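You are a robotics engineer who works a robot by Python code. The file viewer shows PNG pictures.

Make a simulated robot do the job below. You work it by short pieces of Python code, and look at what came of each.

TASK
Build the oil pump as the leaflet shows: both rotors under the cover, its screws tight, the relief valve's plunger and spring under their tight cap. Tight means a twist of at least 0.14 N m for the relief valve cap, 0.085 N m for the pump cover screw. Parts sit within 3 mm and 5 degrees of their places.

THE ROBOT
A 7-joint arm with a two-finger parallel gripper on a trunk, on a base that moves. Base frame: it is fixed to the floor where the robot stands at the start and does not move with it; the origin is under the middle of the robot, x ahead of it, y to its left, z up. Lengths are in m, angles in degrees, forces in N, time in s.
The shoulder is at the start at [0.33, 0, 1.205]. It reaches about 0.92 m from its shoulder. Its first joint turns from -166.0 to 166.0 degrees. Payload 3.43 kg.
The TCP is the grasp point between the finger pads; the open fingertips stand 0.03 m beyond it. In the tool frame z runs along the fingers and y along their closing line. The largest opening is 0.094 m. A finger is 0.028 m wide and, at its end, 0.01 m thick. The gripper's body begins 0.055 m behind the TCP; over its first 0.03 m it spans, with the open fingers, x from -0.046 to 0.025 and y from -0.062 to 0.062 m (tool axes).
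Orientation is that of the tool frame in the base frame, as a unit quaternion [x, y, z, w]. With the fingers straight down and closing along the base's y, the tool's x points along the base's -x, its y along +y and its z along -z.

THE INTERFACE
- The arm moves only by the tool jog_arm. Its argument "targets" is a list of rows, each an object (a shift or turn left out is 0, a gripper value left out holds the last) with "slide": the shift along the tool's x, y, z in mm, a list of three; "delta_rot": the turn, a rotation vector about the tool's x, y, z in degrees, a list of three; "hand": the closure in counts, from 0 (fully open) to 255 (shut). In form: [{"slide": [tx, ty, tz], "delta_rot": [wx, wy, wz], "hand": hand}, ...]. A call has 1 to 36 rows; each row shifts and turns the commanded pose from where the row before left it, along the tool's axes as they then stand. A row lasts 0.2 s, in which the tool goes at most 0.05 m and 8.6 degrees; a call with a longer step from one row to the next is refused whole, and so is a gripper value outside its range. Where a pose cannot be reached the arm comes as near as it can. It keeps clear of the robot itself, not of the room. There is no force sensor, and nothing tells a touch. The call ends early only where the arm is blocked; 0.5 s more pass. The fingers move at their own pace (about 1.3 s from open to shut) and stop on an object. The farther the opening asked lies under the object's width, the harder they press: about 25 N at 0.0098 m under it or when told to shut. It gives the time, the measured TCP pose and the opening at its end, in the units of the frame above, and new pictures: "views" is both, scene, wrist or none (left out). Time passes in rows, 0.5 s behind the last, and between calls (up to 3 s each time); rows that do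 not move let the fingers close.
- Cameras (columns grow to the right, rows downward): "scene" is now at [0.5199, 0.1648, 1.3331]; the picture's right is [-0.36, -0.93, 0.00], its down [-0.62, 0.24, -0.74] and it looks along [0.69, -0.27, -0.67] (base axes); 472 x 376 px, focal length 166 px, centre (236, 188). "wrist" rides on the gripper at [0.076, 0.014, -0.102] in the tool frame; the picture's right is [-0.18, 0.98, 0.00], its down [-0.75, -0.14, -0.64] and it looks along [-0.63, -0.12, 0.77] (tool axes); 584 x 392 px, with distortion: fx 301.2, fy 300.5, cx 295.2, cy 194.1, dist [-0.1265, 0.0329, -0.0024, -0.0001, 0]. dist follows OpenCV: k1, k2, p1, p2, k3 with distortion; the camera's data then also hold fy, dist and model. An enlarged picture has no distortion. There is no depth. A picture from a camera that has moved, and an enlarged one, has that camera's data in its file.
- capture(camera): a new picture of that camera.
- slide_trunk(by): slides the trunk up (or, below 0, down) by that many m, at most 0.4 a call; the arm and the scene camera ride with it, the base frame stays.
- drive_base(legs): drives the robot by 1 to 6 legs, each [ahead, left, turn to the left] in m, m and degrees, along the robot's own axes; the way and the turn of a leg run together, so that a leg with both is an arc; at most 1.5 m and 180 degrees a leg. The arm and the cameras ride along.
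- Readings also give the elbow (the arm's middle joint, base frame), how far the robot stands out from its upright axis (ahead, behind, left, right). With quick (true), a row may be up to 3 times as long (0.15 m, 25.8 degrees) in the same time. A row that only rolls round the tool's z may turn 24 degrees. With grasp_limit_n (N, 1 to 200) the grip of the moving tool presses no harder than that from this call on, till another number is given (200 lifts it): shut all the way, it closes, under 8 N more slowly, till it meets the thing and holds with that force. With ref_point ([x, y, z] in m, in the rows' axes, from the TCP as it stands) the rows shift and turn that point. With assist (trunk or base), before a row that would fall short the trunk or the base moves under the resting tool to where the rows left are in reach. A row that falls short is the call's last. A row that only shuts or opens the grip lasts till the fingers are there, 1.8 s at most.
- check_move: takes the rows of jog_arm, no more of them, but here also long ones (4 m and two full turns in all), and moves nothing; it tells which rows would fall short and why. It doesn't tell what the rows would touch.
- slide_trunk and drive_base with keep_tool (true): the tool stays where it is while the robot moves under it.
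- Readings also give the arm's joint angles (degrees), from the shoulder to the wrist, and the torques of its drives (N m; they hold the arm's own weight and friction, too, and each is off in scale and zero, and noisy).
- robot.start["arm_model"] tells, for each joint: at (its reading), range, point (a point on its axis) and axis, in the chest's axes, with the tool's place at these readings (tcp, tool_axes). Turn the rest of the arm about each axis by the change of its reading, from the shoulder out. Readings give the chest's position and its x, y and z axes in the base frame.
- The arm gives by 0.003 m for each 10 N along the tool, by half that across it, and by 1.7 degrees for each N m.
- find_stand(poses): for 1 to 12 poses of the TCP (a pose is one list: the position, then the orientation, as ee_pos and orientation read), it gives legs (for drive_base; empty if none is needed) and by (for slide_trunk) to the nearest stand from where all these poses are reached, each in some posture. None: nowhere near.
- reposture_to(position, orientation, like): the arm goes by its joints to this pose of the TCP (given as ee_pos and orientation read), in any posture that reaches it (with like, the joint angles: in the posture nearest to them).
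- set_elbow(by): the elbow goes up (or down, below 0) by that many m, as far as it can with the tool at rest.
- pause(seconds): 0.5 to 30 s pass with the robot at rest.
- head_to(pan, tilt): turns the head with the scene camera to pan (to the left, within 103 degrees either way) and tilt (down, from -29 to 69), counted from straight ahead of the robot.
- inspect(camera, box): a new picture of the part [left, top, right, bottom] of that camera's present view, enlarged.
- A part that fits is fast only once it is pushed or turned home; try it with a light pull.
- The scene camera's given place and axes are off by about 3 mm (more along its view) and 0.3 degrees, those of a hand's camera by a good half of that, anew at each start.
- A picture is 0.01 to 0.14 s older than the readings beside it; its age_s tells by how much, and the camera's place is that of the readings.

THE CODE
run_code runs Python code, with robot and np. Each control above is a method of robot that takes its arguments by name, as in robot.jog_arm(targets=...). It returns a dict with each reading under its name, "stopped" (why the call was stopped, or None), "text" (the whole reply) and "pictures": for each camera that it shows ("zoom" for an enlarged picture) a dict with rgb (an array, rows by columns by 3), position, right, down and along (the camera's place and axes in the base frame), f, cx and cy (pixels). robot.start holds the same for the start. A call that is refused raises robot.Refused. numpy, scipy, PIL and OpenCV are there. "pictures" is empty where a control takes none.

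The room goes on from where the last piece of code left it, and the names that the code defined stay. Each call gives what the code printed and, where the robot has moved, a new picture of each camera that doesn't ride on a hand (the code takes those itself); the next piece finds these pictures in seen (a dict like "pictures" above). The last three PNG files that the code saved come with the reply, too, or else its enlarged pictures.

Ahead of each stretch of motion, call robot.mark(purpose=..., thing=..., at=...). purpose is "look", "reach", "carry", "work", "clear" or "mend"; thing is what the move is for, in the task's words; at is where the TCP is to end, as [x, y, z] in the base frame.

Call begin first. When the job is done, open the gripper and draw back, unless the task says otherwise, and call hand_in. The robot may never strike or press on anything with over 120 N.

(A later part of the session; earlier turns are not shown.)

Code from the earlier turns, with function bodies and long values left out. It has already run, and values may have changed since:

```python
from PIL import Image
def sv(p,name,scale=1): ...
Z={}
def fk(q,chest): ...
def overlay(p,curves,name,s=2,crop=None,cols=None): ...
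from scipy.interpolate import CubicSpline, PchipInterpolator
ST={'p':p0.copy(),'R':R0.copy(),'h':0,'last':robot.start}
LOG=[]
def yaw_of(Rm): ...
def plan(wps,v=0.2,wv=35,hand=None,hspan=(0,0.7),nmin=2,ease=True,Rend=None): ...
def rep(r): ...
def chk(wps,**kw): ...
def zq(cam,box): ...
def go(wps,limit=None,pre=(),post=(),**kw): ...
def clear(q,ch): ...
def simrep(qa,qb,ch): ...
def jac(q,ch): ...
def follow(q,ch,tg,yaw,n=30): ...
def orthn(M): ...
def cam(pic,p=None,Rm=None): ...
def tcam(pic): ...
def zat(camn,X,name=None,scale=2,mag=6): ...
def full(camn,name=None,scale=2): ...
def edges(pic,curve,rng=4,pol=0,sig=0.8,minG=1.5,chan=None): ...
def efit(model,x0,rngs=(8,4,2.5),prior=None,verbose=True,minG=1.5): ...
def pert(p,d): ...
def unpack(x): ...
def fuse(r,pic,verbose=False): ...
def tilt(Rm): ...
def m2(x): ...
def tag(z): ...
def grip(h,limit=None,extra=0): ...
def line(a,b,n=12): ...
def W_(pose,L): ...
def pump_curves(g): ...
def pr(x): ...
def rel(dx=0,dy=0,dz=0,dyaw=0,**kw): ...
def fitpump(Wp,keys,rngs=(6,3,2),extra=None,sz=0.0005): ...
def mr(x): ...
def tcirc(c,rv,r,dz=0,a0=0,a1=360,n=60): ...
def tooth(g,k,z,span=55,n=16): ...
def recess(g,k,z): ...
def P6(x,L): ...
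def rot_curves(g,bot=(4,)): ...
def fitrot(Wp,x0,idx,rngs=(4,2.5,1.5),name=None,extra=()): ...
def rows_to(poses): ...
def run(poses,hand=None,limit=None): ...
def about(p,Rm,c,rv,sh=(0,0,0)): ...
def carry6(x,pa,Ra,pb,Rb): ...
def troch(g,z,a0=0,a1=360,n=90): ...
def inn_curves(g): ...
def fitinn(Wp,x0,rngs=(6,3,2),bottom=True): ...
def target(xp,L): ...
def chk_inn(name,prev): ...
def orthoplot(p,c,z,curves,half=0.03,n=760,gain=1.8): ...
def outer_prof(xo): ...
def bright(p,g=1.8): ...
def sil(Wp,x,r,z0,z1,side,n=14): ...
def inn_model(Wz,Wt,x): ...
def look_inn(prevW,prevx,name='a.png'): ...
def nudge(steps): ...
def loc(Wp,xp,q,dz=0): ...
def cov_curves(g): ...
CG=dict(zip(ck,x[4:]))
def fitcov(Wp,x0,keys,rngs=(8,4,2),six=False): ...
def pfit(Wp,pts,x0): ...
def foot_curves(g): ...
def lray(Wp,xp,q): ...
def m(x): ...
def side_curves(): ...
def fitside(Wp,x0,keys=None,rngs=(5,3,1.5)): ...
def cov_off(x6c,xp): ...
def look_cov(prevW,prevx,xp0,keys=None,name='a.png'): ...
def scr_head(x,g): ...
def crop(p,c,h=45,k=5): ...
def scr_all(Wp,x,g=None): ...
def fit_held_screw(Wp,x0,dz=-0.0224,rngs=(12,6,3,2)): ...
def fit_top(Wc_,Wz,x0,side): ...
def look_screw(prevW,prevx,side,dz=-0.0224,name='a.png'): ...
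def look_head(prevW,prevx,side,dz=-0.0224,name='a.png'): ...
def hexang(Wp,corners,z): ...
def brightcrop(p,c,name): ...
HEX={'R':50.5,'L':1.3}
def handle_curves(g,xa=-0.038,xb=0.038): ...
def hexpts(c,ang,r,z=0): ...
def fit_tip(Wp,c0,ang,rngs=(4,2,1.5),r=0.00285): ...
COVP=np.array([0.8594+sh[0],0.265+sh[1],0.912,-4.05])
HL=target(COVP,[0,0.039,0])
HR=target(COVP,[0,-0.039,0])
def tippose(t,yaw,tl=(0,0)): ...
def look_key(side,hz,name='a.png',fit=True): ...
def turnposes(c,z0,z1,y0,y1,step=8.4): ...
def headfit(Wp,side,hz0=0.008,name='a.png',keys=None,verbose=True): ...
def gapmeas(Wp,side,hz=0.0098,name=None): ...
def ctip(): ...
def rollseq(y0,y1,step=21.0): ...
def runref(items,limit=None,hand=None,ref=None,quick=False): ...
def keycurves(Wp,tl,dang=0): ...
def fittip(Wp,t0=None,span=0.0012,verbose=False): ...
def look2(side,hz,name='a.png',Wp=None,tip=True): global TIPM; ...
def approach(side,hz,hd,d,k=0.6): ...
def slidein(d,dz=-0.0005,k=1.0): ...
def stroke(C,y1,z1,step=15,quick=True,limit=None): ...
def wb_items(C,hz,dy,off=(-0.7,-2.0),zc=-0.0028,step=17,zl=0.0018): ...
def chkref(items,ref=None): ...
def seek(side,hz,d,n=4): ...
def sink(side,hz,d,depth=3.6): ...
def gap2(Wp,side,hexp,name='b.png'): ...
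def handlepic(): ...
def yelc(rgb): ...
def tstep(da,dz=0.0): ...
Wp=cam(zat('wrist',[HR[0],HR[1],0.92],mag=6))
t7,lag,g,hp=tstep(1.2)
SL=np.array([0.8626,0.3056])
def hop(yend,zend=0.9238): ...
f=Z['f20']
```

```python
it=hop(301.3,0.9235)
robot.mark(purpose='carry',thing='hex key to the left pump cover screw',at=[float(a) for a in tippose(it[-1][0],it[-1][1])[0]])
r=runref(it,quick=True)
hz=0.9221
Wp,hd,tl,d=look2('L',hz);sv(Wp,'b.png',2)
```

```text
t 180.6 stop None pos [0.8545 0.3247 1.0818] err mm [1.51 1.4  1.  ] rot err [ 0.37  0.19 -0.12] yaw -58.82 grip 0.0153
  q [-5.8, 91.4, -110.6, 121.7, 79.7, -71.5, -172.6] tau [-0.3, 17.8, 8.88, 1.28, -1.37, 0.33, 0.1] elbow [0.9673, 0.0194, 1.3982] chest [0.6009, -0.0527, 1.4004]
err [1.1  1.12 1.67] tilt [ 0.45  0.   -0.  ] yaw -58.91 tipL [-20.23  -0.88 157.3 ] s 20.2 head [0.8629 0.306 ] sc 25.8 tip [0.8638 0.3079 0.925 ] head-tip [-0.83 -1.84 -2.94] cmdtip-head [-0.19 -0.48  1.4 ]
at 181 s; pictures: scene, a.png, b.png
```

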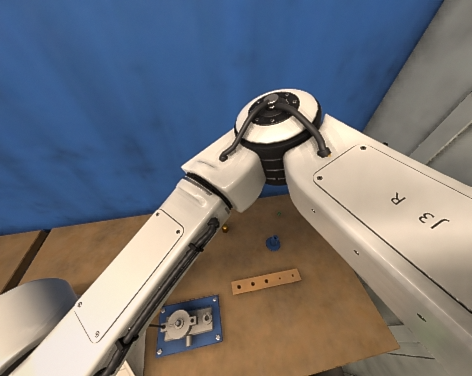

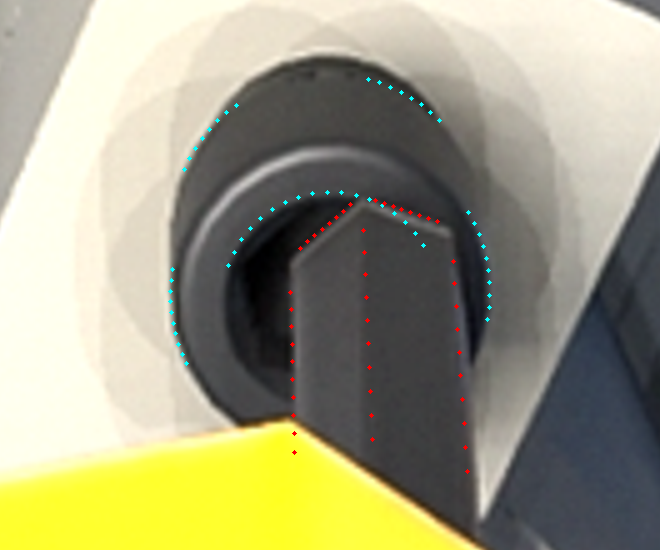

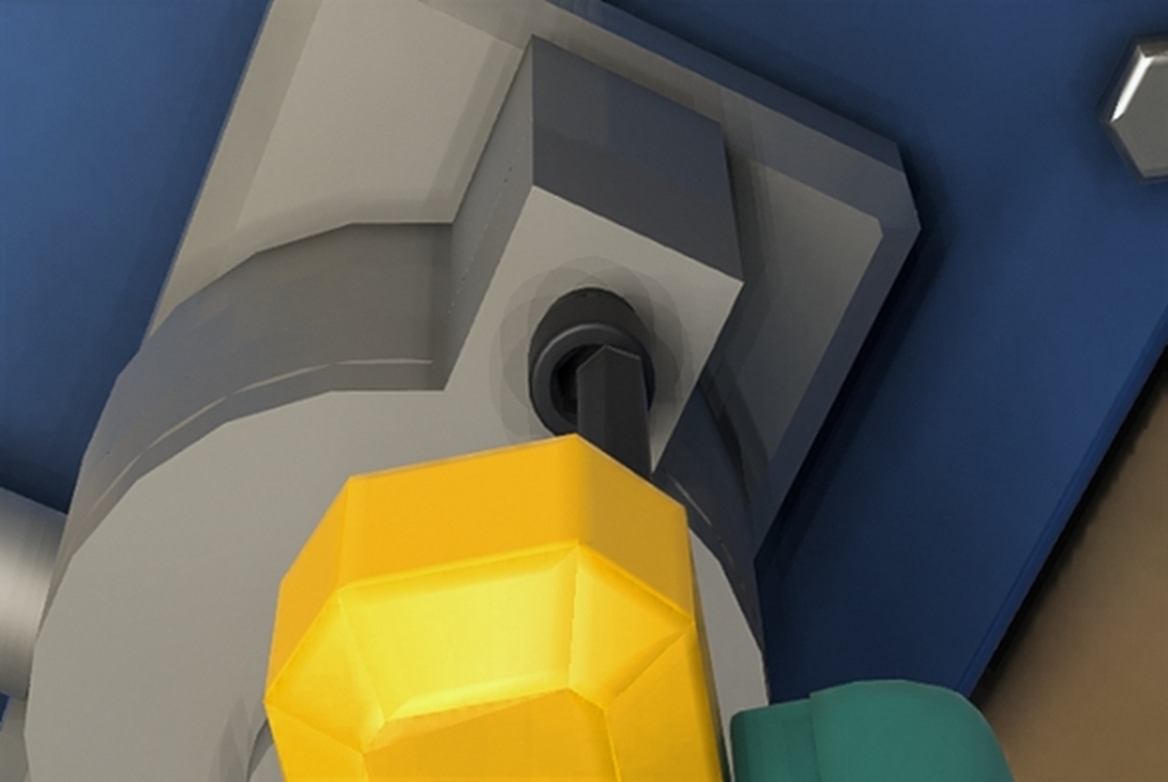

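```python
TIPM=tl.copy();TIP=tl.copy()
H,hh=gap2(Wp,'L',0.0101)
robot.mark(purpose='work',thing='hex key into the left cover screw',at=[float(a) for a in tippose([*SL,0.9185],ST['yaw'])[0]])
t=ctip();y=ST['yaw'];s=np.array([d[0],d[1],0])*1e-3*0.85
runref([(t+s+[0,0,-0.001],y),(t+s+[0,0,-0.0024],y),(t+s+[0,0,-0.0036],y)])
Wp,hd,tl,d=look2('L',hz,tip=False)
d,ok=seek('L',hz,d,n=3);print(ok)
```

```text
err [1.1  1.12 1.67] tilt [ 0.45  0.   -0.  ] yaw -58.91 tipL [-20.23  -0.88 157.3 ] s 0 head [0.8629 0.306 ] sc 25.8 tip [0.8638 0.3079 0.925 ] head-tip [-0.83 -1.84 -2.94] cmdtip-head [-0.19 -0.48  1.4 ]
  res [(24, 0.1), (24, 0.02), (23, 0.09)]
hole [0.863 0.306 0.912] head top above cover mm 9.97 side off 0.02
t 181.7 stop None pos [0.8523 0.3234 1.0767] err mm [ 0.01  1.66 -0.5 ] rot err [ 0.21  0.14 -0.38] yaw -59.08 grip 0.0153
  q [-5.9, 91.0, -111.0, 121.5, 79.5, -71.4, -172.5] tau [-1.72, 18.1, 9.86, 0.82, -1.47, 0.32, -0.02] elbow [0.9646, 0.0167, 1.395] chest [0.6009, -0.0527, 1.4004]
err [0.57 2.23 0.28] tilt [ 0.28  0.13 -0.  ] yaw -59.1 tipL [-20.23  -0.88 157.3 ] s 0 head [0.8622 0.3065] sc 18.7 tip [0.8621 0.3069 0.9201] head-tip [ 0.07 -0.38  2.03] cmdtip-head [-0.16 -2.56 -2.2 ]
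True
at 182 s; pictures: scene, b.png, a.png
```

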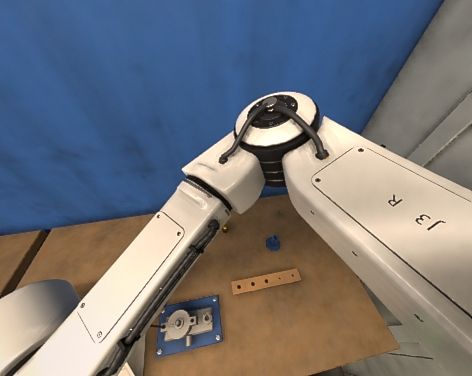

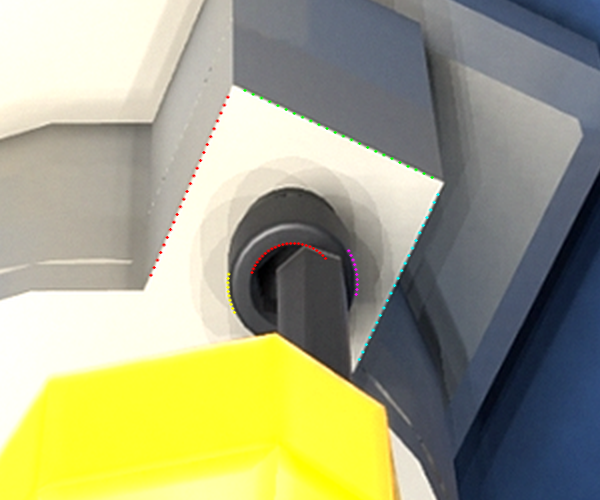

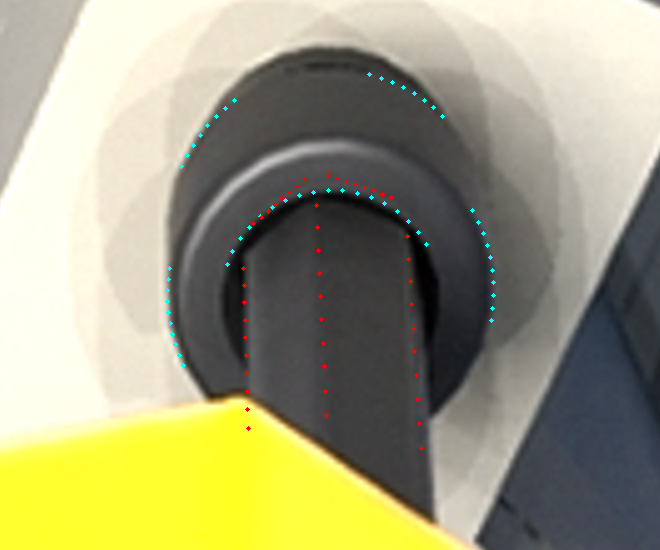

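```python
def stroke2(C,y1,zs,z1,step=15):
    t=ctip();ys=rollseq(ST['yaw'],y1,step);n=len(ys)
    it=[([t[0]+(C[0]-t[0])*0.2,t[1]+(C[1]-t[1])*0.2,(t[2]+zs)/2],ST['yaw'])]
    for k,y in enumerate(ys):
        a=min(1,0.2+(k+1)/5);b=k/(n-1)
        it.append(([t[0]+(C[0]-t[0])*a,t[1]+(C[1]-t[1])*a,zs+(z1-zs)*b],y))
    return it
SL=np.array([0.8625,0.3056])
for ye in (-40,-46):
    it=stroke2(SL,ye,0.9172,0.9160);print(ye,len(it),chkref(it)[:150])
it=stroke2(SL,-40,0.9172,0.9160)
robot.mark(purpose='work',thing='left pump cover screw: turn clockwise with the hex key',at=[float(a) for a in tippose(it[-1][0],it[-1][1])[0]])
r=runref(it,quick=True)
Wp=cam(zat('wrist',[HL[0],HL[1],0.92],mag=6));H,hh=gap2(Wp,'L',0.00915)
```

```text
-40 26 every row is in reach
-46 27 every row is in reach
t 187.3 stop None pos [0.8471 0.3209 1.0762] err mm [-0.47  1.62  2.9 ] rot err [ 0.03 -0.25 -0.24] yaw -40.24 grip 0.0153
  q [-1.8, 61.4, -91.6, 121.6, 64.2, -103.6, 160.5] tau [-1.82, 14.84, 7.73, 4.13, -1.29, 0.94, 0.07] elbow [0.9216, -0.0077, 1.2193] chest [0.6015, -0.0546, 1.3983]
err [0.39 0.76 2.46] tilt [-0.03 -0.3   0.  ] yaw -40.34 tipL [-20.23  -0.88 157.3 ] s 0 head [0.8622 0.3062] sc 17.5 tip [0.8636 0.3062 0.9185] head-tip [-1.41  0.02  2.6 ] cmdtip-head [ 0.28 -0.61 -5.15]
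  res [(24, 0.1), (24, 0.01), (15, 0.1)]
hole [0.8623 0.3062 0.912 ] head top above cover mm 9.08 side off 0.0
at 187 s; pictures: scene, a.png, b.png
```

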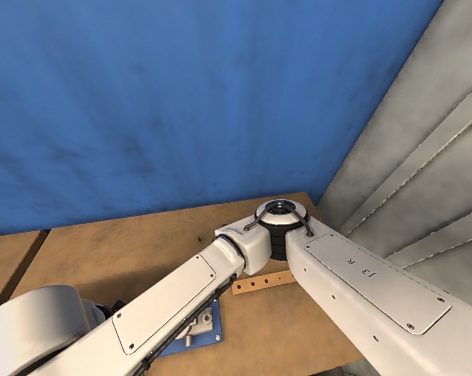

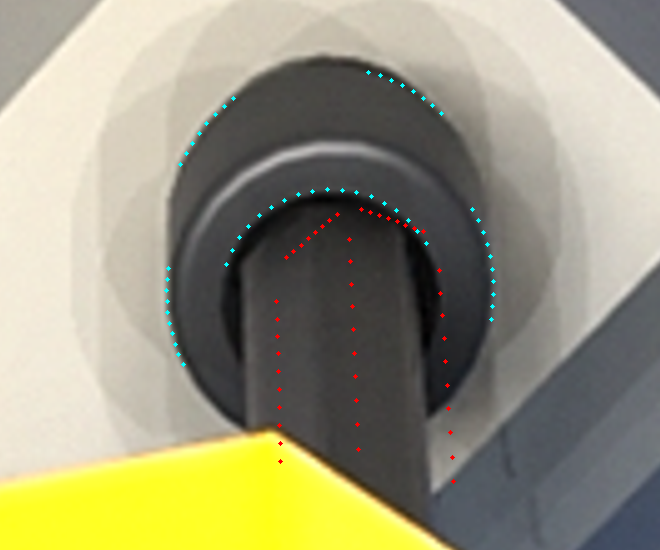

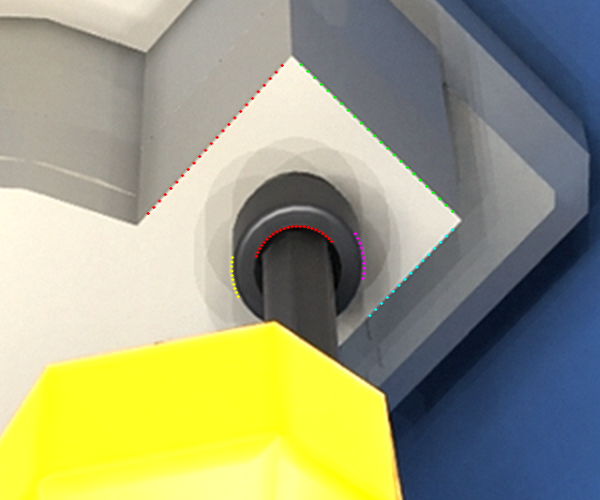

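```python
def reenter(side,C,hz,ez,dy=301.5,off=(-0.2,-1.0)):
    global TIP,TIPM
    it=wb_items(C,hz,dy,off=off,zc=0.0006-(ez+0.0008),zl=0.0032-ez)
    robot.mark(purpose='work',thing=('left' if side=='L' else 'right')+' pump cover screw: wind the hex key back and into the socket',at=[float(a) for a in tippose([C[0],C[1],hz-0.002],it[-1][1])[0]])
    runref(it,quick=True)
    Wp,hd,tl,d=look2(side,hz)
    if np.abs(tl-TIPM).max()>0.0013 or d[2]>0.3:
        Wp,hd,tl,d=look2(side,hz,Wp=Wp,tip=False)
    TIPM=tl.copy();TIP=tl.copy()
    d,ok=seek(side,hz,d,n=3);print('in:',ok)
    return d,ok
def turn(side,C,hz,d,y1=-40):
    t=ctip();turns=(ST['yaw']-y1)/360
    zs=t[2]-(3.6-d[2]+1.0)*1e-3
    it=stroke2(C,y1,zs,zs-turns*1e-3-0.0003)
    robot.mark(purpose='work',thing=('left' if side=='L' else 'right')+' pump cover screw: turn clockwise with the hex key',at=[float(a) for a in tippose([C[0],C[1],hz-0.0044],y1)[0]])
    runref(it,quick=True)
    H_=HL if side=='L' else HR
    Wp=cam(zat('wrist',[H_[0],H_[1],0.92],mag=6));H,hh=gap2(Wp,side,hz-0.912-turns*1e-3)
    return hh,(Wp['pc']-ST['p'])[2]
hz=0.9211
d,ok=reenter('L',SL,hz,0.0025)
if ok: hh,ez=turn('L',SL,hz,d)
```

```text
t 192.3 stop None pos [0.8659 0.3244 1.0796] err mm [-0.26 -0.08  3.9 ] rot err [ 0.41  0.05 -0.26] yaw -98.76 grip 0.0153
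  q [-5.4, 90.4, -110.5, 119.7, 79.6, -71.7, -135.0] tau [-0.11, 17.09, 7.82, 0.75, -1.12, 0.26, -0.02] elbow [0.968, 0.0138, 1.3915] chest [0.6002, -0.0536, 1.4028]
err [-0.77  0.97  4.1 ] tilt [ 0.41 -0.    0.  ] yaw -98.75 tipL [-19.15  -1.58 157.3 ] s 20.9 head [0.8624 0.3059] sc 21.8 tip [0.8609 0.3079 0.9224] head-tip [ 1.47 -1.99 -1.27] cmdtip-head [-0.63 -0.14 -2.7 ]
t 193.0 stop None pos [0.8669 0.3252 1.0788] err mm [-0.73  2.7   5.17] rot err [ 0.92  0.34 -0.26] yaw -98.76 grip 0.0153
  q [-4.9, 90.3, -110.5, 119.9, 79.4, -71.4, -135.3] tau [0.32, 16.22, 5.92, 0.74, -0.95, -0.14, 0.04] elbow [0.9707, 0.0071, 1.3928] chest [0.6001, -0.0536, 1.4029]
err [-1.3   2.21  6.27] tilt [0.83 0.24 0.  ] yaw -98.72 tipL [-19.15  -1.58 157.3 ] s 0 head [0.8624 0.3063] sc 21.1 tip [0.8612 0.3083 0.9224] head-tip [ 1.16 -2.   -1.27] cmdtip-head [ 0.86 -2.5  -4.77]
t 193.7 stop None pos [0.8672 0.3236 1.0795] err mm [-1.59  3.1   6.27] rot err [ 1.08  0.33 -0.1 ] yaw -98.6 grip 0.0153
  q [-4.5, 90.3, -110.5, 120.1, 79.3, -71.2, -135.5] tau [0.68, 17.58, 5.8, 0.75, -0.98, -0.44, 0.12] elbow [0.9682, 0.0082, 1.3912] chest [0.6001, -0.0536, 1.4028]
err [-1.54  2.51  6.79] tilt [1.03 0.29 0.  ] yaw -98.66 tipL [-19.15  -1.58 157.3 ] s 0 head [0.8622 0.3057] sc 21.9 tip [0.862  0.3071 0.9224] head-tip [ 0.18 -1.49 -1.34] cmdtip-head [ 2.21 -3.86 -5.17]
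t 194.4 stop None pos [0.8684 0.3207 1.0765] err mm [-0.57  1.69  3.67] rot err [ 1.23  0.15 -0.26] yaw -98.76 grip 0.0154
  q [-4.5, 91.3, -111.4, 120.6, 79.3, -70.0, -135.0] tau [0.88, 18.4, 7.41, 1.1, -1.21, -0.47, -0.05] elbow [0.9689, 0.0052, 1.3935] chest [0.6014, -0.0543, 1.3988]
err [-0.61  1.39  3.63] tilt [1.16 0.16 0.  ] yaw -98.76 tipL [-19.15  -1.58 157.3 ] s 0 head [0.8625 0.3056] sc 17.2 tip [0.8634 0.3049 0.9188] head-tip [-0.91  0.71  2.27] cmdtip-head [ 2.05 -5.3  -5.57]
in: False
at 194 s; pictures: scene, a.png
```

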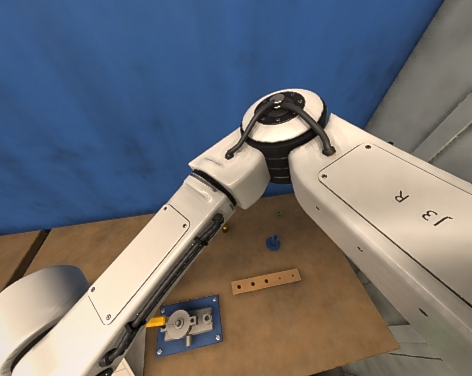

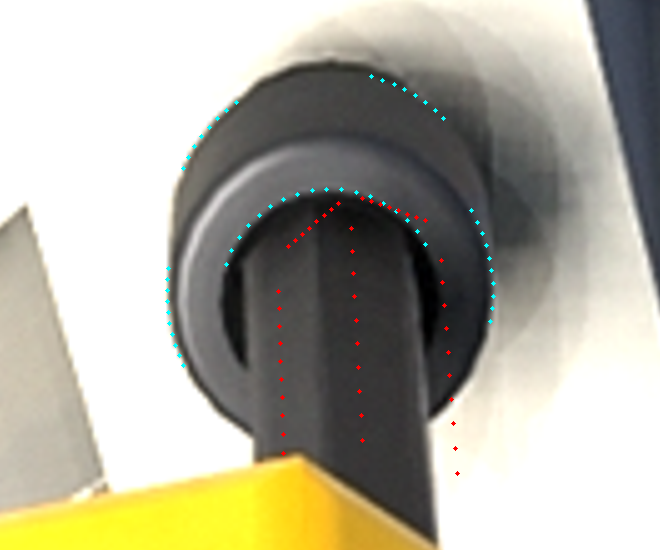

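```python
ZO=1.3
_look2=look2
def look3(side,hz,**kw):
    Wp,hd,tl,d=_look2(side,hz,**kw);d=d.copy();d[2]+=ZO;return Wp,hd,tl,d
def seek(side,hz,d,n=4):
    for i in range(n):
        off=np.hypot(d[0],d[1])
        if (off<0.6 and d[2]>0.45) or d[2]>1.6: return d,True
        dz=-(max(0.7-d[2],0.0))*1e-3 if i==0 else -0.0003
        slidein(d,dz)
        Wp,hd,tl,d=look3(side,hz,tip=False)
    return d,((np.hypot(d[0],d[1])<0.6 and d[2]>0.45) or d[2]>1.6)
def reenter(side,C,hz,ez,dy=301.5,off=(0,-1.2)):
    global TIP,TIPM
    it=wb_items(C,hz,dy,off=off,zc=ZO*1e-3+0.0012-ez,zl=ZO*1e-3+0.0035-ez)
    robot.mark(purpose='work',thing=('left' if side=='L' else 'right')+' pump cover screw: wind the hex key back and into the socket',at=[float(a) for a in tippose([C[0],C[1],hz-0.002],it[-1][1])[0]])
    runref(it,quick=True)
    Wp,hd,tl,d=look3(side,hz)
    if np.abs(tl-TIPM).max()>0.0016 or d[2]>0.4:
        Wp,hd,tl,d=look3(side,hz,Wp=Wp,tip=False)
    TIPM=tl.copy();TIP=tl.copy()
    d,ok=seek(side,hz,d,n=3);print('in:',ok)
    return d,ok
d=d+[0,0,ZO]
t=ctip();print(t,d)
it=stroke2(SL,-40,t[2]-0.0003,t[2]-0.0014)
it=[([t[0]+(SL[0]-t[0])*0.5,t[1]+(SL[1]-t[1])*0.5,t[2]],ST['yaw'])]+[([SL[0],SL[1],p[2]],y) for p,y in it[1:]]
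robot.mark(purpose='work',thing='left pump cover screw: turn clockwise with the hex key',at=[float(a) for a in tippose([*SL,0.9175],-40)[0]])
runref(it,quick=True)
Wp=cam(zat('wrist',[HL[0],HL[1],0.92],mag=6));H,hh=gap2(Wp,'L',0.00825);ez=(Wp['pc']-ST['p'])[2]
```

```text
[0.8646 0.3003 0.9155] [-0.9072  0.7147  3.5685]
t 199.7 stop None pos [0.8493 0.3199 1.0742] err mm [0.45 0.78 2.77] rot err [-0.29 -0.14 -0.35] yaw -40.35 grip 0.0153
  q [-1.6, 63.4, -93.0, 121.3, 65.6, -101.4, 161.1] tau [-1.44, 16.46, 8.22, 3.6, -1.57, 0.85, 0.03] elbow [0.9299, -0.0107, 1.2326] chest [0.5998, -0.0535, 1.4002]
err [0.41 0.51 4.07] tilt [-0.26 -0.15 -0.  ] yaw -40.41 tipL [-19.15  -1.58 157.3 ] s 0 head [0.8615 0.3058] sc 15.0 tip [0.8632 0.3053 0.9183] head-tip [-1.69  0.5   1.95] cmdtip-head [ 0.96 -0.19 -6.12]
  res [(24, 0.11), (24, 0.01), (18, 0.09)]
hole [0.8616 0.3058 0.912 ] head top above cover mm 8.27 side off 0.0
at 200 s; pictures: scene, a.png, b.png
```

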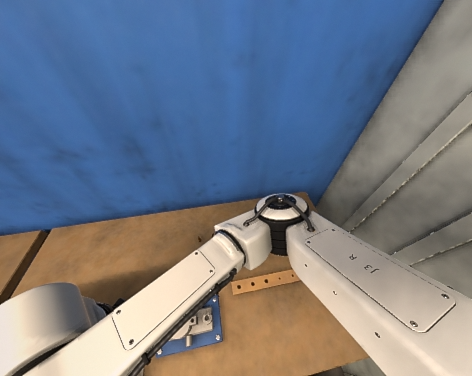

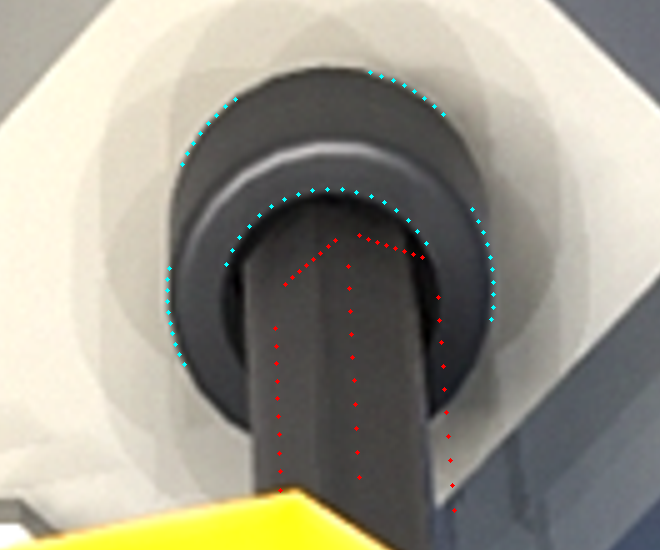

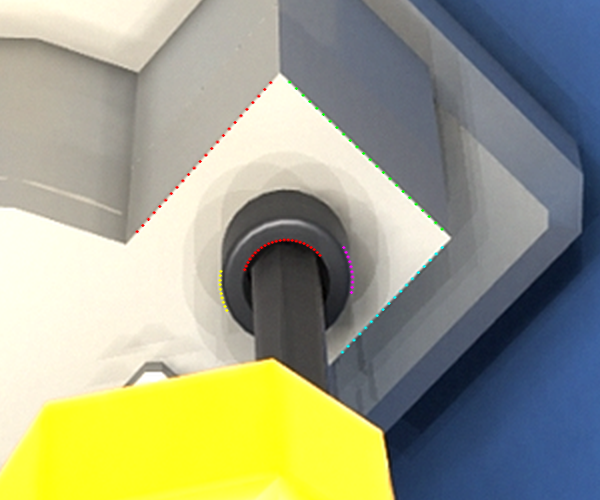

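```python
def tip_from_socket(Wp,H):
    zt=(Wp['pc']+Wp['Rc']@TIPM)[2];v=Wp['Rc'].T@(np.array([H[0],H[1],zt])-Wp['pc']);return np.array([v[0],v[1],0.1573])
TIPM=tip_from_socket(Wp,H);TIP=TIPM.copy();print(TIP,ez)
SL=np.array([0.8622,0.3058])
hz=0.912+hh
d,ok=reenter('L',SL,hz,ez)
```

```text
[-0.0176 -0.0023  0.1573] 0.004071208061560583
t 204.7 stop None pos [0.868  0.324  1.0792] err mm [0.93 2.36 3.2 ] rot err [ 0.16 -0.01 -0.1 ] yaw -98.6 grip 0.0153
  q [-5.4, 92.0, -111.1, 120.0, 80.7, -70.6, -135.2] tau [-0.16, 18.31, 9.17, 0.59, -1.37, 0.32, 0.1] elbow [0.9693, 0.0125, 1.3987] chest [0.6016, -0.0533, 1.3994]
err [1.02 1.86 4.02] tilt [ 0.21 -0.04 -0.  ] yaw -98.63 tipL [-17.31  -1.58 157.3 ] s 20.2 head [0.8628 0.3062] sc 18.5 tip [0.8641 0.3072 0.9227] head-tip [-1.23 -0.97 -2.39] cmdtip-head [ 0.13 -1.48 -1.57]
t 205.4 stop None pos [0.8663 0.322  1.0782] err mm [0.46 1.33 3.99] rot err [ 0.34  0.14 -0.26] yaw -98.76 grip 0.0153
  q [-5.3, 91.8, -111.3, 120.2, 80.3, -70.5, -134.9] tau [-0.82, 17.92, 8.32, 1.61, -1.34, 0.19, 0.04] elbow [0.9669, 0.0137, 1.3959] chest [0.6015, -0.0533, 1.3994]
err [0.65 1.6  3.83] tilt [0.31 0.   0.  ] yaw -98.77 tipL [-17.31  -1.58 157.3 ] s 0 head [0.8621 0.3062] sc 16.2 tip [0.8623 0.3063 0.9207] head-tip [-0.16 -0.07 -0.38] cmdtip-head [-0.4  -2.41 -3.36]
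in: True
at 205 s; pictures: scene, a.png
```

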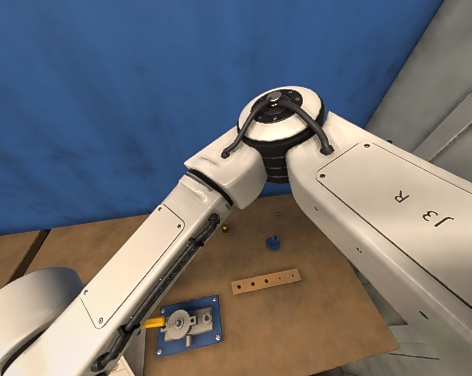

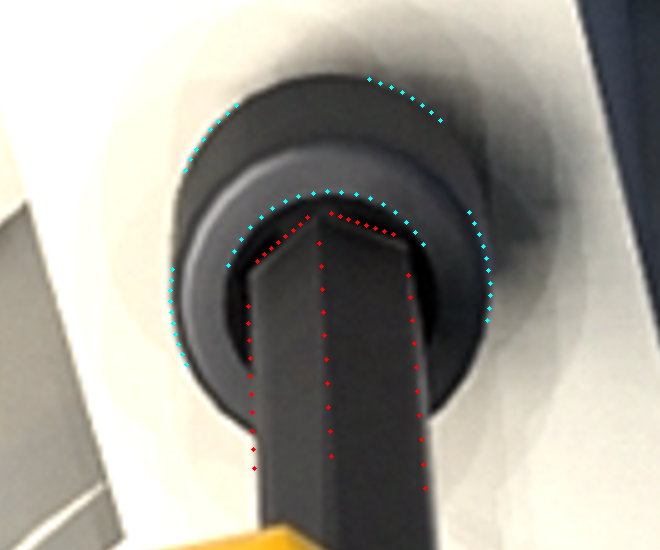

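```python
def stroke2(C,y1,zs,z1,step=15):
    t=ctip();ys=rollseq(ST['yaw'],y1,step);n=len(ys)
    it=[([t[0],t[1],(t[2]+zs)/2],ST['yaw']),([t[0]+(C[0]-t[0])*0.15,t[1]+(C[1]-t[1])*0.15,zs],ST['yaw'])]
    for k,y in enumerate(ys):
        a=min(1,0.15+(k+1)/6);b=(k+1)/n
        it.append(([t[0]+(C[0]-t[0])*a,t[1]+(C[1]-t[1])*a,zs+(z1-zs)*b],y))
    return it
def turn(side,C,hz,d,y1=-40):
    global TIP,TIPM
    t=ctip();turns=(ST['yaw']-y1)/360
    zs=t[2]-(3.6-d[2]+0.8)*1e-3
    it=stroke2(C,y1,zs,zs-turns*1e-3)
    robot.mark(purpose='work',thing=('left' if side=='L' else 'right')+' pump cover screw: turn clockwise with the hex key',at=[float(a) for a in tippose([C[0],C[1],hz-0.0035],y1)[0]])
    runref(it,quick=True)
    H_=HL if side=='L' else HR
    Wp=cam(zat('wrist',[H_[0],H_[1],0.92],mag=6));H,hh=gap2(Wp,side,hz-0.912-turns*1e-3)
    TIPM=tip_from_socket(Wp,H);TIP=TIPM.copy();print('tip',TIP)
    return hh,(Wp['pc']-ST['p'])[2]
SL=np.array([0.8620,0.3052])
hh,ez=turn('L',SL,hz,d)
```

```text
t 210.8 stop None pos [0.85   0.3176 1.0748] err mm [0.25 0.06 4.91] rot err [-0.4  -0.1  -0.35] yaw -40.35 grip 0.0153
  q [-1.6, 61.5, -91.7, 121.2, 64.4, -103.4, 160.1] tau [-0.6, 16.13, 8.28, 4.34, -1.7, 0.89, -0.01] elbow [0.9253, -0.0093, 1.2225] chest [0.6007, -0.0544, 1.4003]
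err [0.35 0.48 5.67] tilt [-0.34 -0.12 -0.  ] yaw -40.33 tipL [-17.31  -1.58 157.3 ] s 0 head [0.8624 0.3045] sc 13.7 tip [0.8626 0.3047 0.9184] head-tip [-0.19 -0.23  1.07] cmdtip-head [-0.42  0.74 -6.84]
  res [(24, 0.01), (24, 0.03), (17, 0.01)]
hole [0.8625 0.3044 0.912 ] head top above cover mm 7.43 side off 0.0
tip [-0.0174 -0.0019  0.1573]
at 211 s; pictures: scene, a.png, b.png
```

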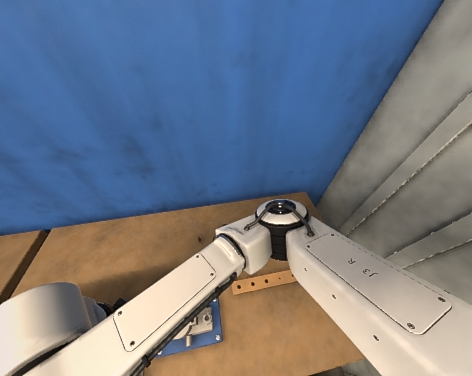

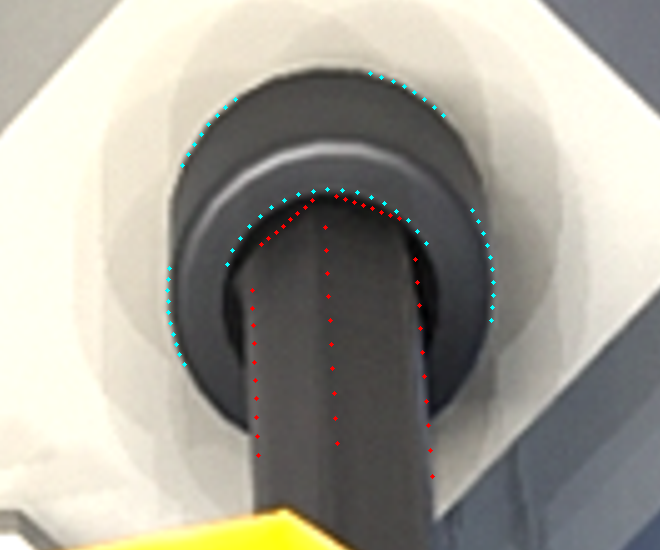

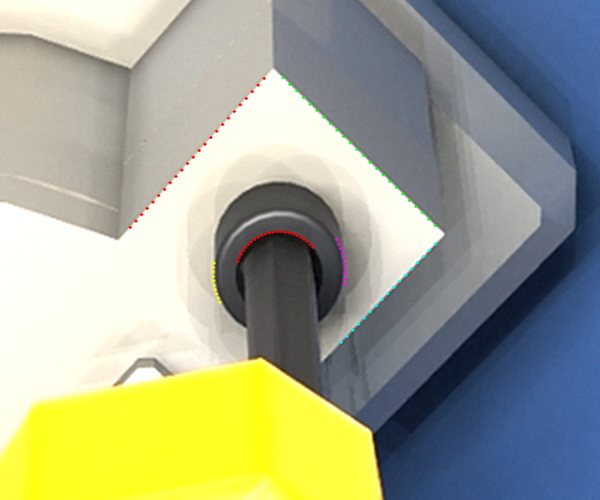

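```python
hz=0.912+hh
d,ok=reenter('L',SL,hz,ez,off=(-0.3,-1.4))
if ok:
    d=d-[0,0,0.6]
    hh,ez=turn('L',SL,hz,d)
```

```text
t 215.7 stop None pos [0.8674 0.322  1.0811] err mm [1.28 1.3  7.55] rot err [ 0.32 -0.02 -0.26] yaw -98.76 grip 0.0153
  q [-5.1, 91.8, -110.5, 120.3, 80.8, -71.2, -135.2] tau [-0.48, 18.19, 9.01, 0.98, -1.38, 0.4, 0.07] elbow [0.9677, 0.0107, 1.396] chest [0.6004, -0.0539, 1.397]
err [1.16 1.41 7.22] tilt [0.28 0.01 0.  ] yaw -98.69 tipL [-16.42  -1.4  157.3 ] s 20.5 head [0.8624 0.3056] sc 18.4 tip [0.8634 0.3069 0.9234] head-tip [-1.   -1.27 -3.97] cmdtip-head [-0.07 -0.93 -3.17]
t 216.3 stop None pos [0.8658 0.3205 1.0778] err mm [0.68 1.07 7.62] rot err [ 0.32 -0.02 -0.42] yaw -98.92 grip 0.0153
  q [-4.9, 91.6, -110.8, 120.7, 80.3, -71.2, -134.8] tau [-0.71, 17.17, 7.23, 0.43, -1.07, 0.28, 0.03] elbow [0.968, 0.0087, 1.3946] chest [0.6003, -0.0539, 1.3971]
err [0.76 1.07 8.08] tilt [ 0.3  -0.01  0.  ] yaw -98.88 tipL [-16.42  -1.4  157.3 ] s 0 head [0.8628 0.3061] sc 17.5 tip [0.862  0.3053 0.9209] head-tip [ 0.75  0.78 -1.46] cmdtip-head [-1.45 -2.69 -6.54]
t 216.8 stop None pos [0.8658 0.3231 1.0784] err mm [-0.08  2.89  8.52] rot err [-0.06  0.25 -0.26] yaw -98.76 grip 0.0153
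  q [-5.1, 91.5, -110.6, 120.3, 80.8, -71.3, -135.2] tau [0.25, 18.07, 8.27, 0.43, -1.34, 0.27, 0.05] elbow [0.9677, 0.0135, 1.3924] chest [0.6003, -0.0539, 1.3971]
err [-0.06  2.02  8.69] tilt [ 0.    0.25 -0.  ] yaw -98.75 tipL [-16.42  -1.4  157.3 ] s 0 head [0.8619 0.3068] sc 16.2 tip [0.8612 0.3062 0.9213] head-tip [ 0.69  0.61 -1.86] cmdtip-head [ 0.14 -2.65 -6.84]
t 217.3 stop None pos [0.8663 0.3228 1.0784] err mm [-0.26  1.99  8.82] rot err [ 0.04  0.48 -0.26] yaw -98.76 grip 0.0153
  q [-5.0, 91.5, -110.6, 120.2, 80.9, -71.2, -135.4] tau [-0.09, 17.88, 7.54, 0.53, -1.39, 0.22, 0.04] elbow [0.9699, 0.0086, 1.3956] chest [0.6003, -0.0539, 1.3971]
err [-0.38  0.71  9.14] tilt [0.07 0.4  0.  ] yaw -98.75 tipL [-16.42  -1.4  157.3 ] s 0 head [0.8618 0.3063] sc 15.0 tip [0.8612 0.3057 0.9214] head-tip [ 0.62  0.55 -2.01] cmdtip-head [ 0.92 -1.48 -7.14]
in: False
at 217 s; pictures: scene, a.png
```

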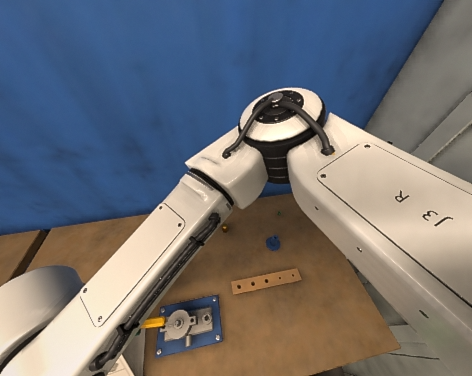

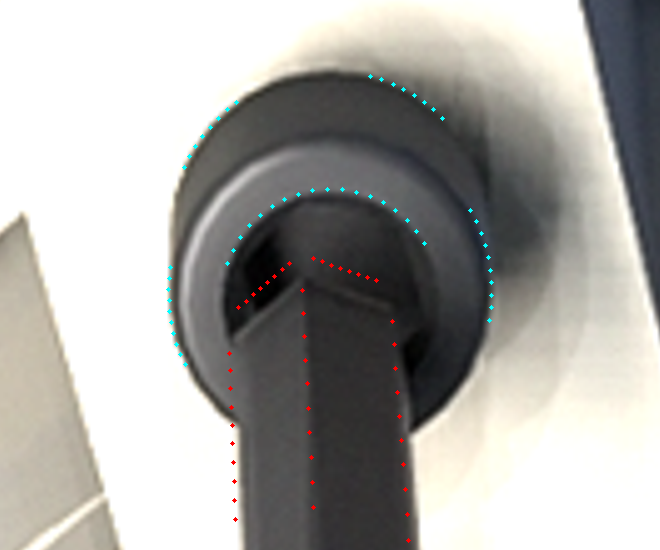

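```python
ZO=0.0
TIPM=np.array([-0.0178,-0.0012,0.1593])
Wp,hd,tl,d=look3('L',hz)
f=full('wrist','b.png',2);Image.fromarray(handlepic()).save('c.png')
```

```text
err [-0.38  0.71  9.14] tilt [0.07 0.4  0.  ] yaw -98.75 tipL [-17.63  -1.52 159.3 ] s 20.3 head [0.8618 0.3063] sc 14.5 tip [0.8609 0.3045 0.9194] head-tip [ 0.93  1.72 -0.01] cmdtip-head [ 0.63 -2.66 -9.14]
at 217 s; pictures: a.png, b.png, c.png
```

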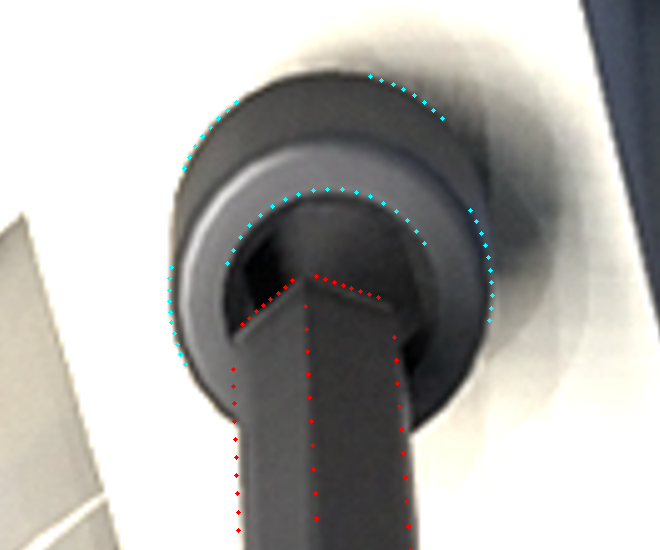

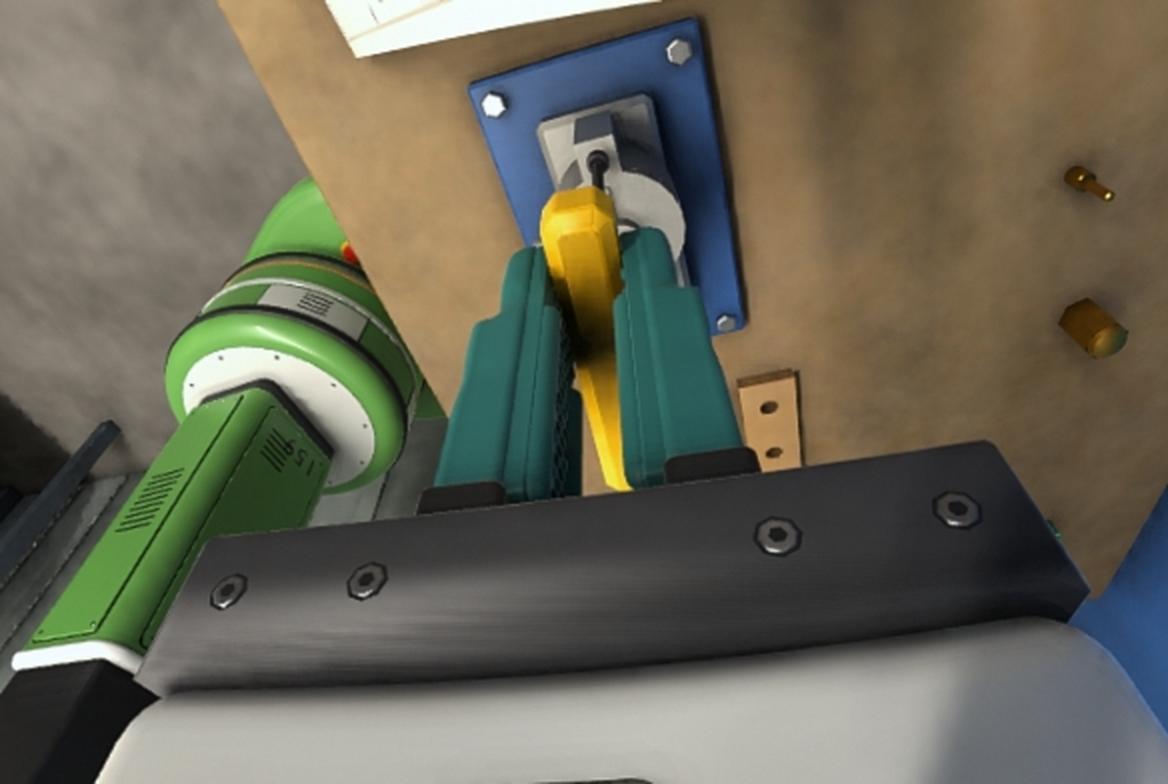

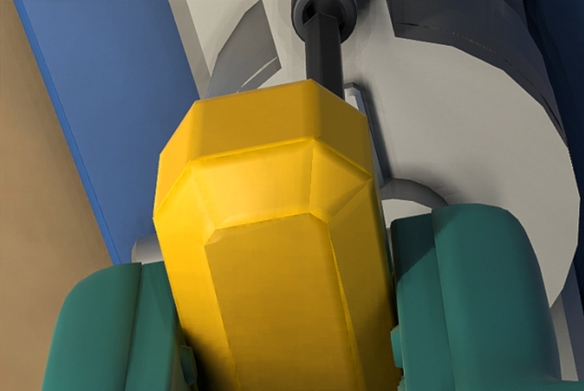

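```python
def coverz(Wp,side):
    cc=cov_curves(CG);keys=(['eLn','eLe','eLf'] if side=='L' else ['eRn','eRe','eRf'])
    x=efit(lambda x:[(Wp,W_([x[0],x[1],COVP[2],x[2]],cc[k])) for k in keys],[COVP[0],COVP[1],COVP[3]],rngs=(10,4,2),verbose=False,prior=lambda x:[(x[2]-COVP[3])*3],minG=0.8)
    x=efit(lambda x:[(Wp,W_([x[0],x[1],x[3],x[2]],cc[k])) for k in keys],[*x,COVP[2]],rngs=(2,1.5),verbose=True,minG=0.8)
    return x
print(coverz(Z['scrR_110'],'R'));print(coverz(Z['scrR_m40'],'R'));print(coverz(Wp,'L'))
sv(Wp,'b.png',2)
for l in LOG[-46:]:
    print(l['t'],((l['pm']-l['cmd'])*1000).round(1),'z',l['pm'][2],'fkz',round(fk(np.array(l['q']),np.zeros(3))[0][2],4),'tau',l['tau'][1:4])
```

```text
res [(12, 0.01), (12, 0.01), (12, 0.02)]
[ 0.8605  0.2672 -4.0906  0.9121]
  res [(12, 0.06), (9, 0.08), (7, 0.06)]
[ 0.8599  0.2667 -3.9725  0.9117]
  res [(12, 0.02), (12, 0.01), (12, 0.02)]
[ 0.8592  0.2675 -4.0234  0.9127]
111.8 [-0.5  2.5  1. ] z 1.0792 fkz -0.3108 tau [15.03, 6.48, 2.14]
112.4 [-1.2  0.8 -0. ] z 1.0782 fkz -0.3118 tau [15.22, 6.85, 2.77]
113.1 [-0.1 -0.9  1.7] z 1.0769 fkz -0.3141 tau [15.12, 6.88, 3.25]
116.6 [-0.  -0.3  0.9] z 1.0753 fkz -0.3158 tau [13.16, 5.33, 3.9]
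118.7 [ 1.  -0.3  1. ] z 1.0754 fkz -0.3161 tau [13.19, 5.93, 3.92]
122.7 [ 0.7 -1.1  1.3] z 1.075 fkz -0.3163 tau [14.79, 8.15, 4.88]
127.9 [-1.   0.6  1. ] z 1.0821 fkz -0.3066 tau [16.75, 7.06, 0.93]
128.6 [-0.2  2.1  2.1] z 1.0785 fkz -0.3105 tau [16.83, 7.89, 0.76]
129.2 [ 0.7 -0.5  1.9] z 1.0776 fkz -0.3106 tau [16.51, 8.16, 0.94]
129.8 [-0.2 -1.2  2.8] z 1.0749 fkz -0.3139 tau [16.06, 7.07, 1.0]
135.1 [ 0.6 -0.4  3. ] z 1.0751 fkz -0.3164 tau [14.31, 7.49, 3.19]
140.3 [-0.6 -1.4  2.8] z 1.0778 fkz -0.3158 tau [17.31, 7.62, 1.39]
141.0 [-1.  -1.4  3.6] z 1.0775 fkz -0.3165 tau [16.66, 7.91, 1.02]
141.8 [ 0.2 -0.4  2.3] z 1.0758 fkz -0.317 tau [16.58, 6.25, 1.27]
142.3 [ 0.2 -0.   3.9] z 1.0747 fkz -0.3192 tau [16.23, 6.52, 1.37]
147.4 [ 0.7 -0.3  2.5] z 1.0731 fkz -0.3183 tau [15.09, 8.37, 3.66]
152.5 [-0.1  0.2  3.5] z 1.0775 fkz -0.3122 tau [16.59, 8.15, 1.64]
153.2 [ 0.1 -0.   4.5] z 1.0765 fkz -0.3138 tau [17.08, 7.6, 1.19]
153.9 [-0.1 -1.7  3. ] z 1.0746 fkz -0.3154 tau [18.24, 8.0, 0.91]
154.7 [-0.1  0.   5.2] z 1.0748 fkz -0.3162 tau [16.91, 8.08, 1.1]
159.7 [-1.2  1.7  5.5] z 1.074 fkz -0.3185 tau [14.12, 8.91, 4.8]
165.0 [-0.9 -0.3  6.2] z 1.0771 fkz -0.317 tau [17.51, 7.98, 1.15]
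165.7 [-0.7  0.7  6.1] z 1.0754 fkz -0.3179 tau [17.12, 7.95, 1.03]
166.3 [-0.4  1.2  7.2] z 1.0725 fkz -0.3213 tau [15.77, 6.95, 0.59]
170.4 [-1.1 -0.4  6. ] z 1.0706 fkz -0.32 tau [14.81, 7.63, 3.83]
171.1 [-1.9  1.2  6. ] z 1.0705 fkz -0.3201 tau [14.15, 7.91, 3.97]
171.8 [-0.5 -0.6  7.8] z 1.0723 fkz -0.3203 tau [13.21, 7.23, 3.48]
172.7 [-1.1  0.6  6.8] z 1.0713 fkz -0.3202 tau [13.67, 6.41, 3.63]
173.6 [ 0.5 -0.2  7.3] z 1.0717 fkz -0.3202 tau [13.92, 7.07, 4.41]
174.3 [-0.7 -0.8  6.9] z 1.0713 fkz -0.3195 tau [12.99, 6.75, 3.92]
174.8 [-0.9 -0.9  6.9] z 1.0713 fkz -0.3193 tau [12.94, 7.21, 3.15]
180.6 [1.5 1.4 1. ] z 1.0818 fkz -0.3174 tau [17.8, 8.88, 1.28]
181.7 [ 0.   1.7 -0.5] z 1.0767 fkz -0.3217 tau [18.1, 9.86, 0.82]
187.3 [-0.5  1.6  2.9] z 1.0762 fkz -0.3232 tau [14.84, 7.73, 4.13]
192.3 [-0.3 -0.1  3.9] z 1.0796 fkz -0.3226 tau [17.09, 7.82, 0.75]
193.0 [-0.7  2.7  5.2] z 1.0788 fkz -0.3228 tau [16.22, 5.92, 0.74]
193.7 [-1.6  3.1  6.3] z 1.0795 fkz -0.3226 tau [17.58, 5.8, 0.75]
194.4 [-0.6  1.7  3.7] z 1.0765 fkz -0.3228 tau [18.4, 7.41, 1.1]
199.7 [0.5 0.8 2.8] z 1.0742 fkz -0.3246 tau [16.46, 8.22, 3.6]
204.7 [0.9 2.4 3.2] z 1.0792 fkz -0.319 tau [18.31, 9.17, 0.59]
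205.4 [0.5 1.3 4. ] z 1.0782 fkz -0.3208 tau [17.92, 8.32, 1.61]
210.8 [0.2 0.1 4.9] z 1.0748 fkz -0.3246 tau [16.13, 8.28, 4.34]
215.7 [1.3 1.3 7.5] z 1.0811 fkz -0.3164 tau [18.19, 9.01, 0.98]
216.3 [0.7 1.1 7.6] z 1.0778 fkz -0.3186 tau [17.17, 7.23, 0.43]
216.8 [-0.1  2.9  8.5] z 1.0784 fkz -0.3186 tau [18.07, 8.27, 0.43]
217.3 [-0.3  2.   8.8] z 1.0784 fkz -0.3187 tau [17.88, 7.54, 0.53]
at 217 s; pictures: b.png
```

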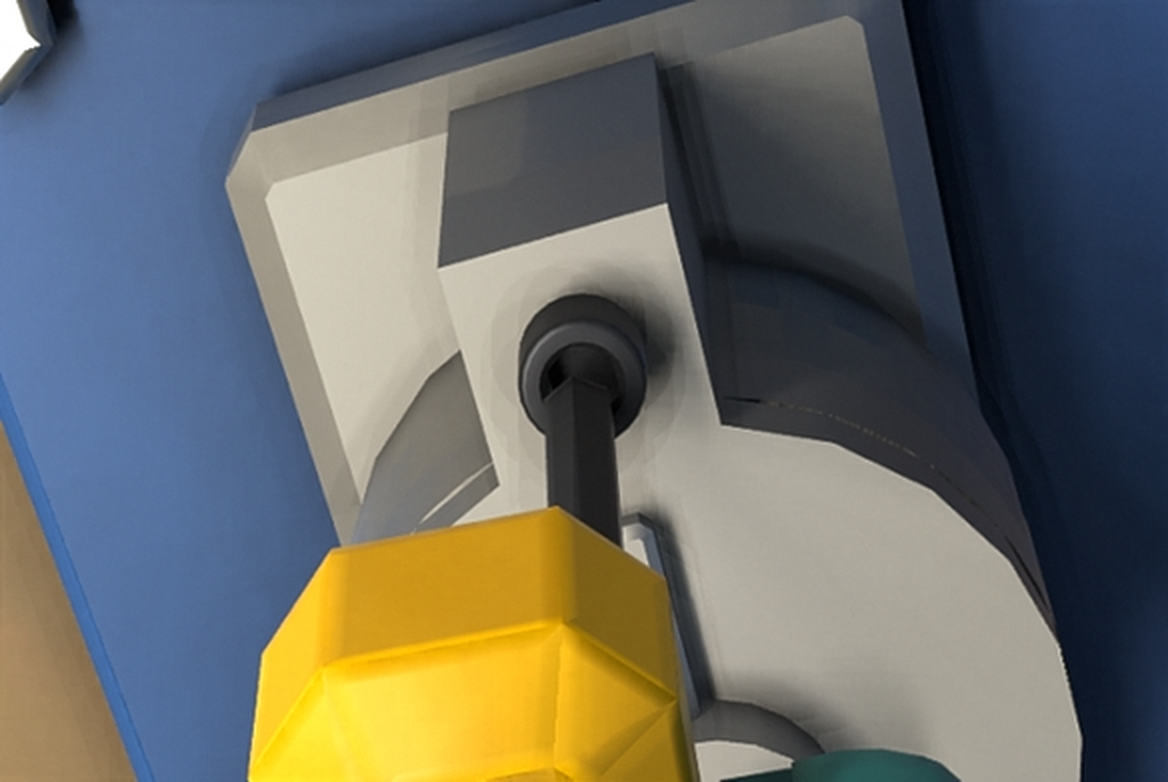

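```python
TIPM=np.array([-0.0174,-0.0015,0.1586]);TIP=TIPM.copy()
t=ctip();y=ST['yaw'];s=np.array([-0.0003,0.0005,0])
runref([(t+s+[0,0,0.0017],y),(None,y),(t+s+[0,0,0.0008],y),(t+s+[0,0,-0.0001],y)])
Wp,hd,tl,d=look3('L',hz,tip=False)
```

```text
t 218.5 stop None pos [0.8672 0.3231 1.0751] err mm [0.94 1.79 5.62] rot err [ 0.35  0.3  -0.26] yaw -98.76 grip 0.0153
  q [-5.1, 91.2, -110.8, 120.0, 80.4, -71.1, -135.3] tau [-0.64, 19.0, 9.15, 0.28, -1.4, 0.11, 0.1] elbow [0.9689, 0.0117, 1.3911] chest [0.6004, -0.0539, 1.397]
err [0.8  1.09 6.14] tilt [0.27 0.26 0.  ] yaw -98.8 tipL [-17.4  -1.5 158.6] s 0 head [0.8622 0.3063] sc 17.5 tip [0.8622 0.3062 0.917 ] head-tip [0.01 0.12 2.46] cmdtip-head [-0.01 -1.98 -8.54]
at 219 s; pictures: scene, a.png
```

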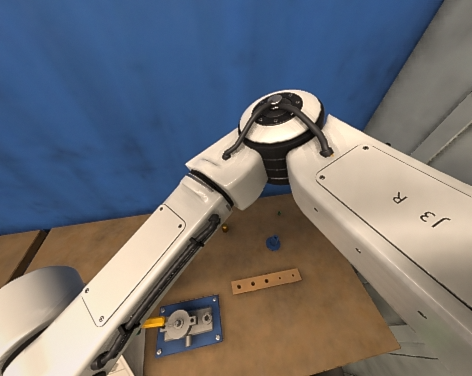

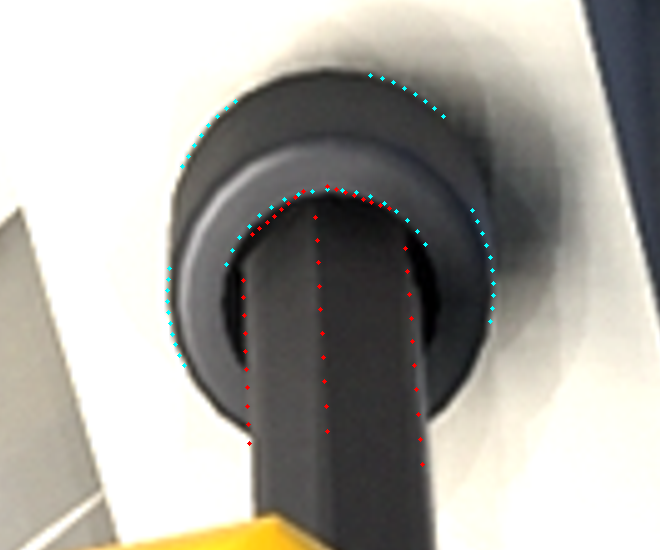

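```python
def tip_from_socket(Wp,H):
    zt=(Wp['pc']+Wp['Rc']@TIPM)[2];v=Wp['Rc'].T@(np.array([H[0],H[1],zt])-Wp['pc']);return np.array([v[0],v[1],TIPM[2]])
hh,ez=turn('L',SL,hz,d)
```

```text
t 223.9 stop None pos [0.8497 0.3163 1.0739] err mm [ 0.06 -1.23  7.2 ] rot err [ 0.4   0.1  -0.24] yaw -40.24 grip 0.0153
  q [-0.6, 62.0, -92.6, 122.0, 64.4, -101.9, 160.3] tau [-0.28, 15.94, 8.25, 3.89, -1.76, 0.53, 0.04] elbow [0.9276, -0.017, 1.2258] chest [0.5999, -0.0529, 1.4004]
err [ 0.16 -0.89  7.57] tilt [ 0.48  0.07 -0.  ] yaw -40.32 tipL [-17.4  -1.5 158.6] s 0 head [0.8623 0.3057] sc 13.5 tip [0.8619 0.3056 0.9156] head-tip [0.37 0.09 3.03] cmdtip-head [ -0.26  -0.46 -10.49]
  res [(24, 0.0), (24, 0.0), (17, 0.01)]
hole [0.8623 0.3057 0.912 ] head top above cover mm 6.62 side off -0.01
tip [-0.0177 -0.0012  0.1586]
at 224 s; pictures: scene, a.png, b.png
```

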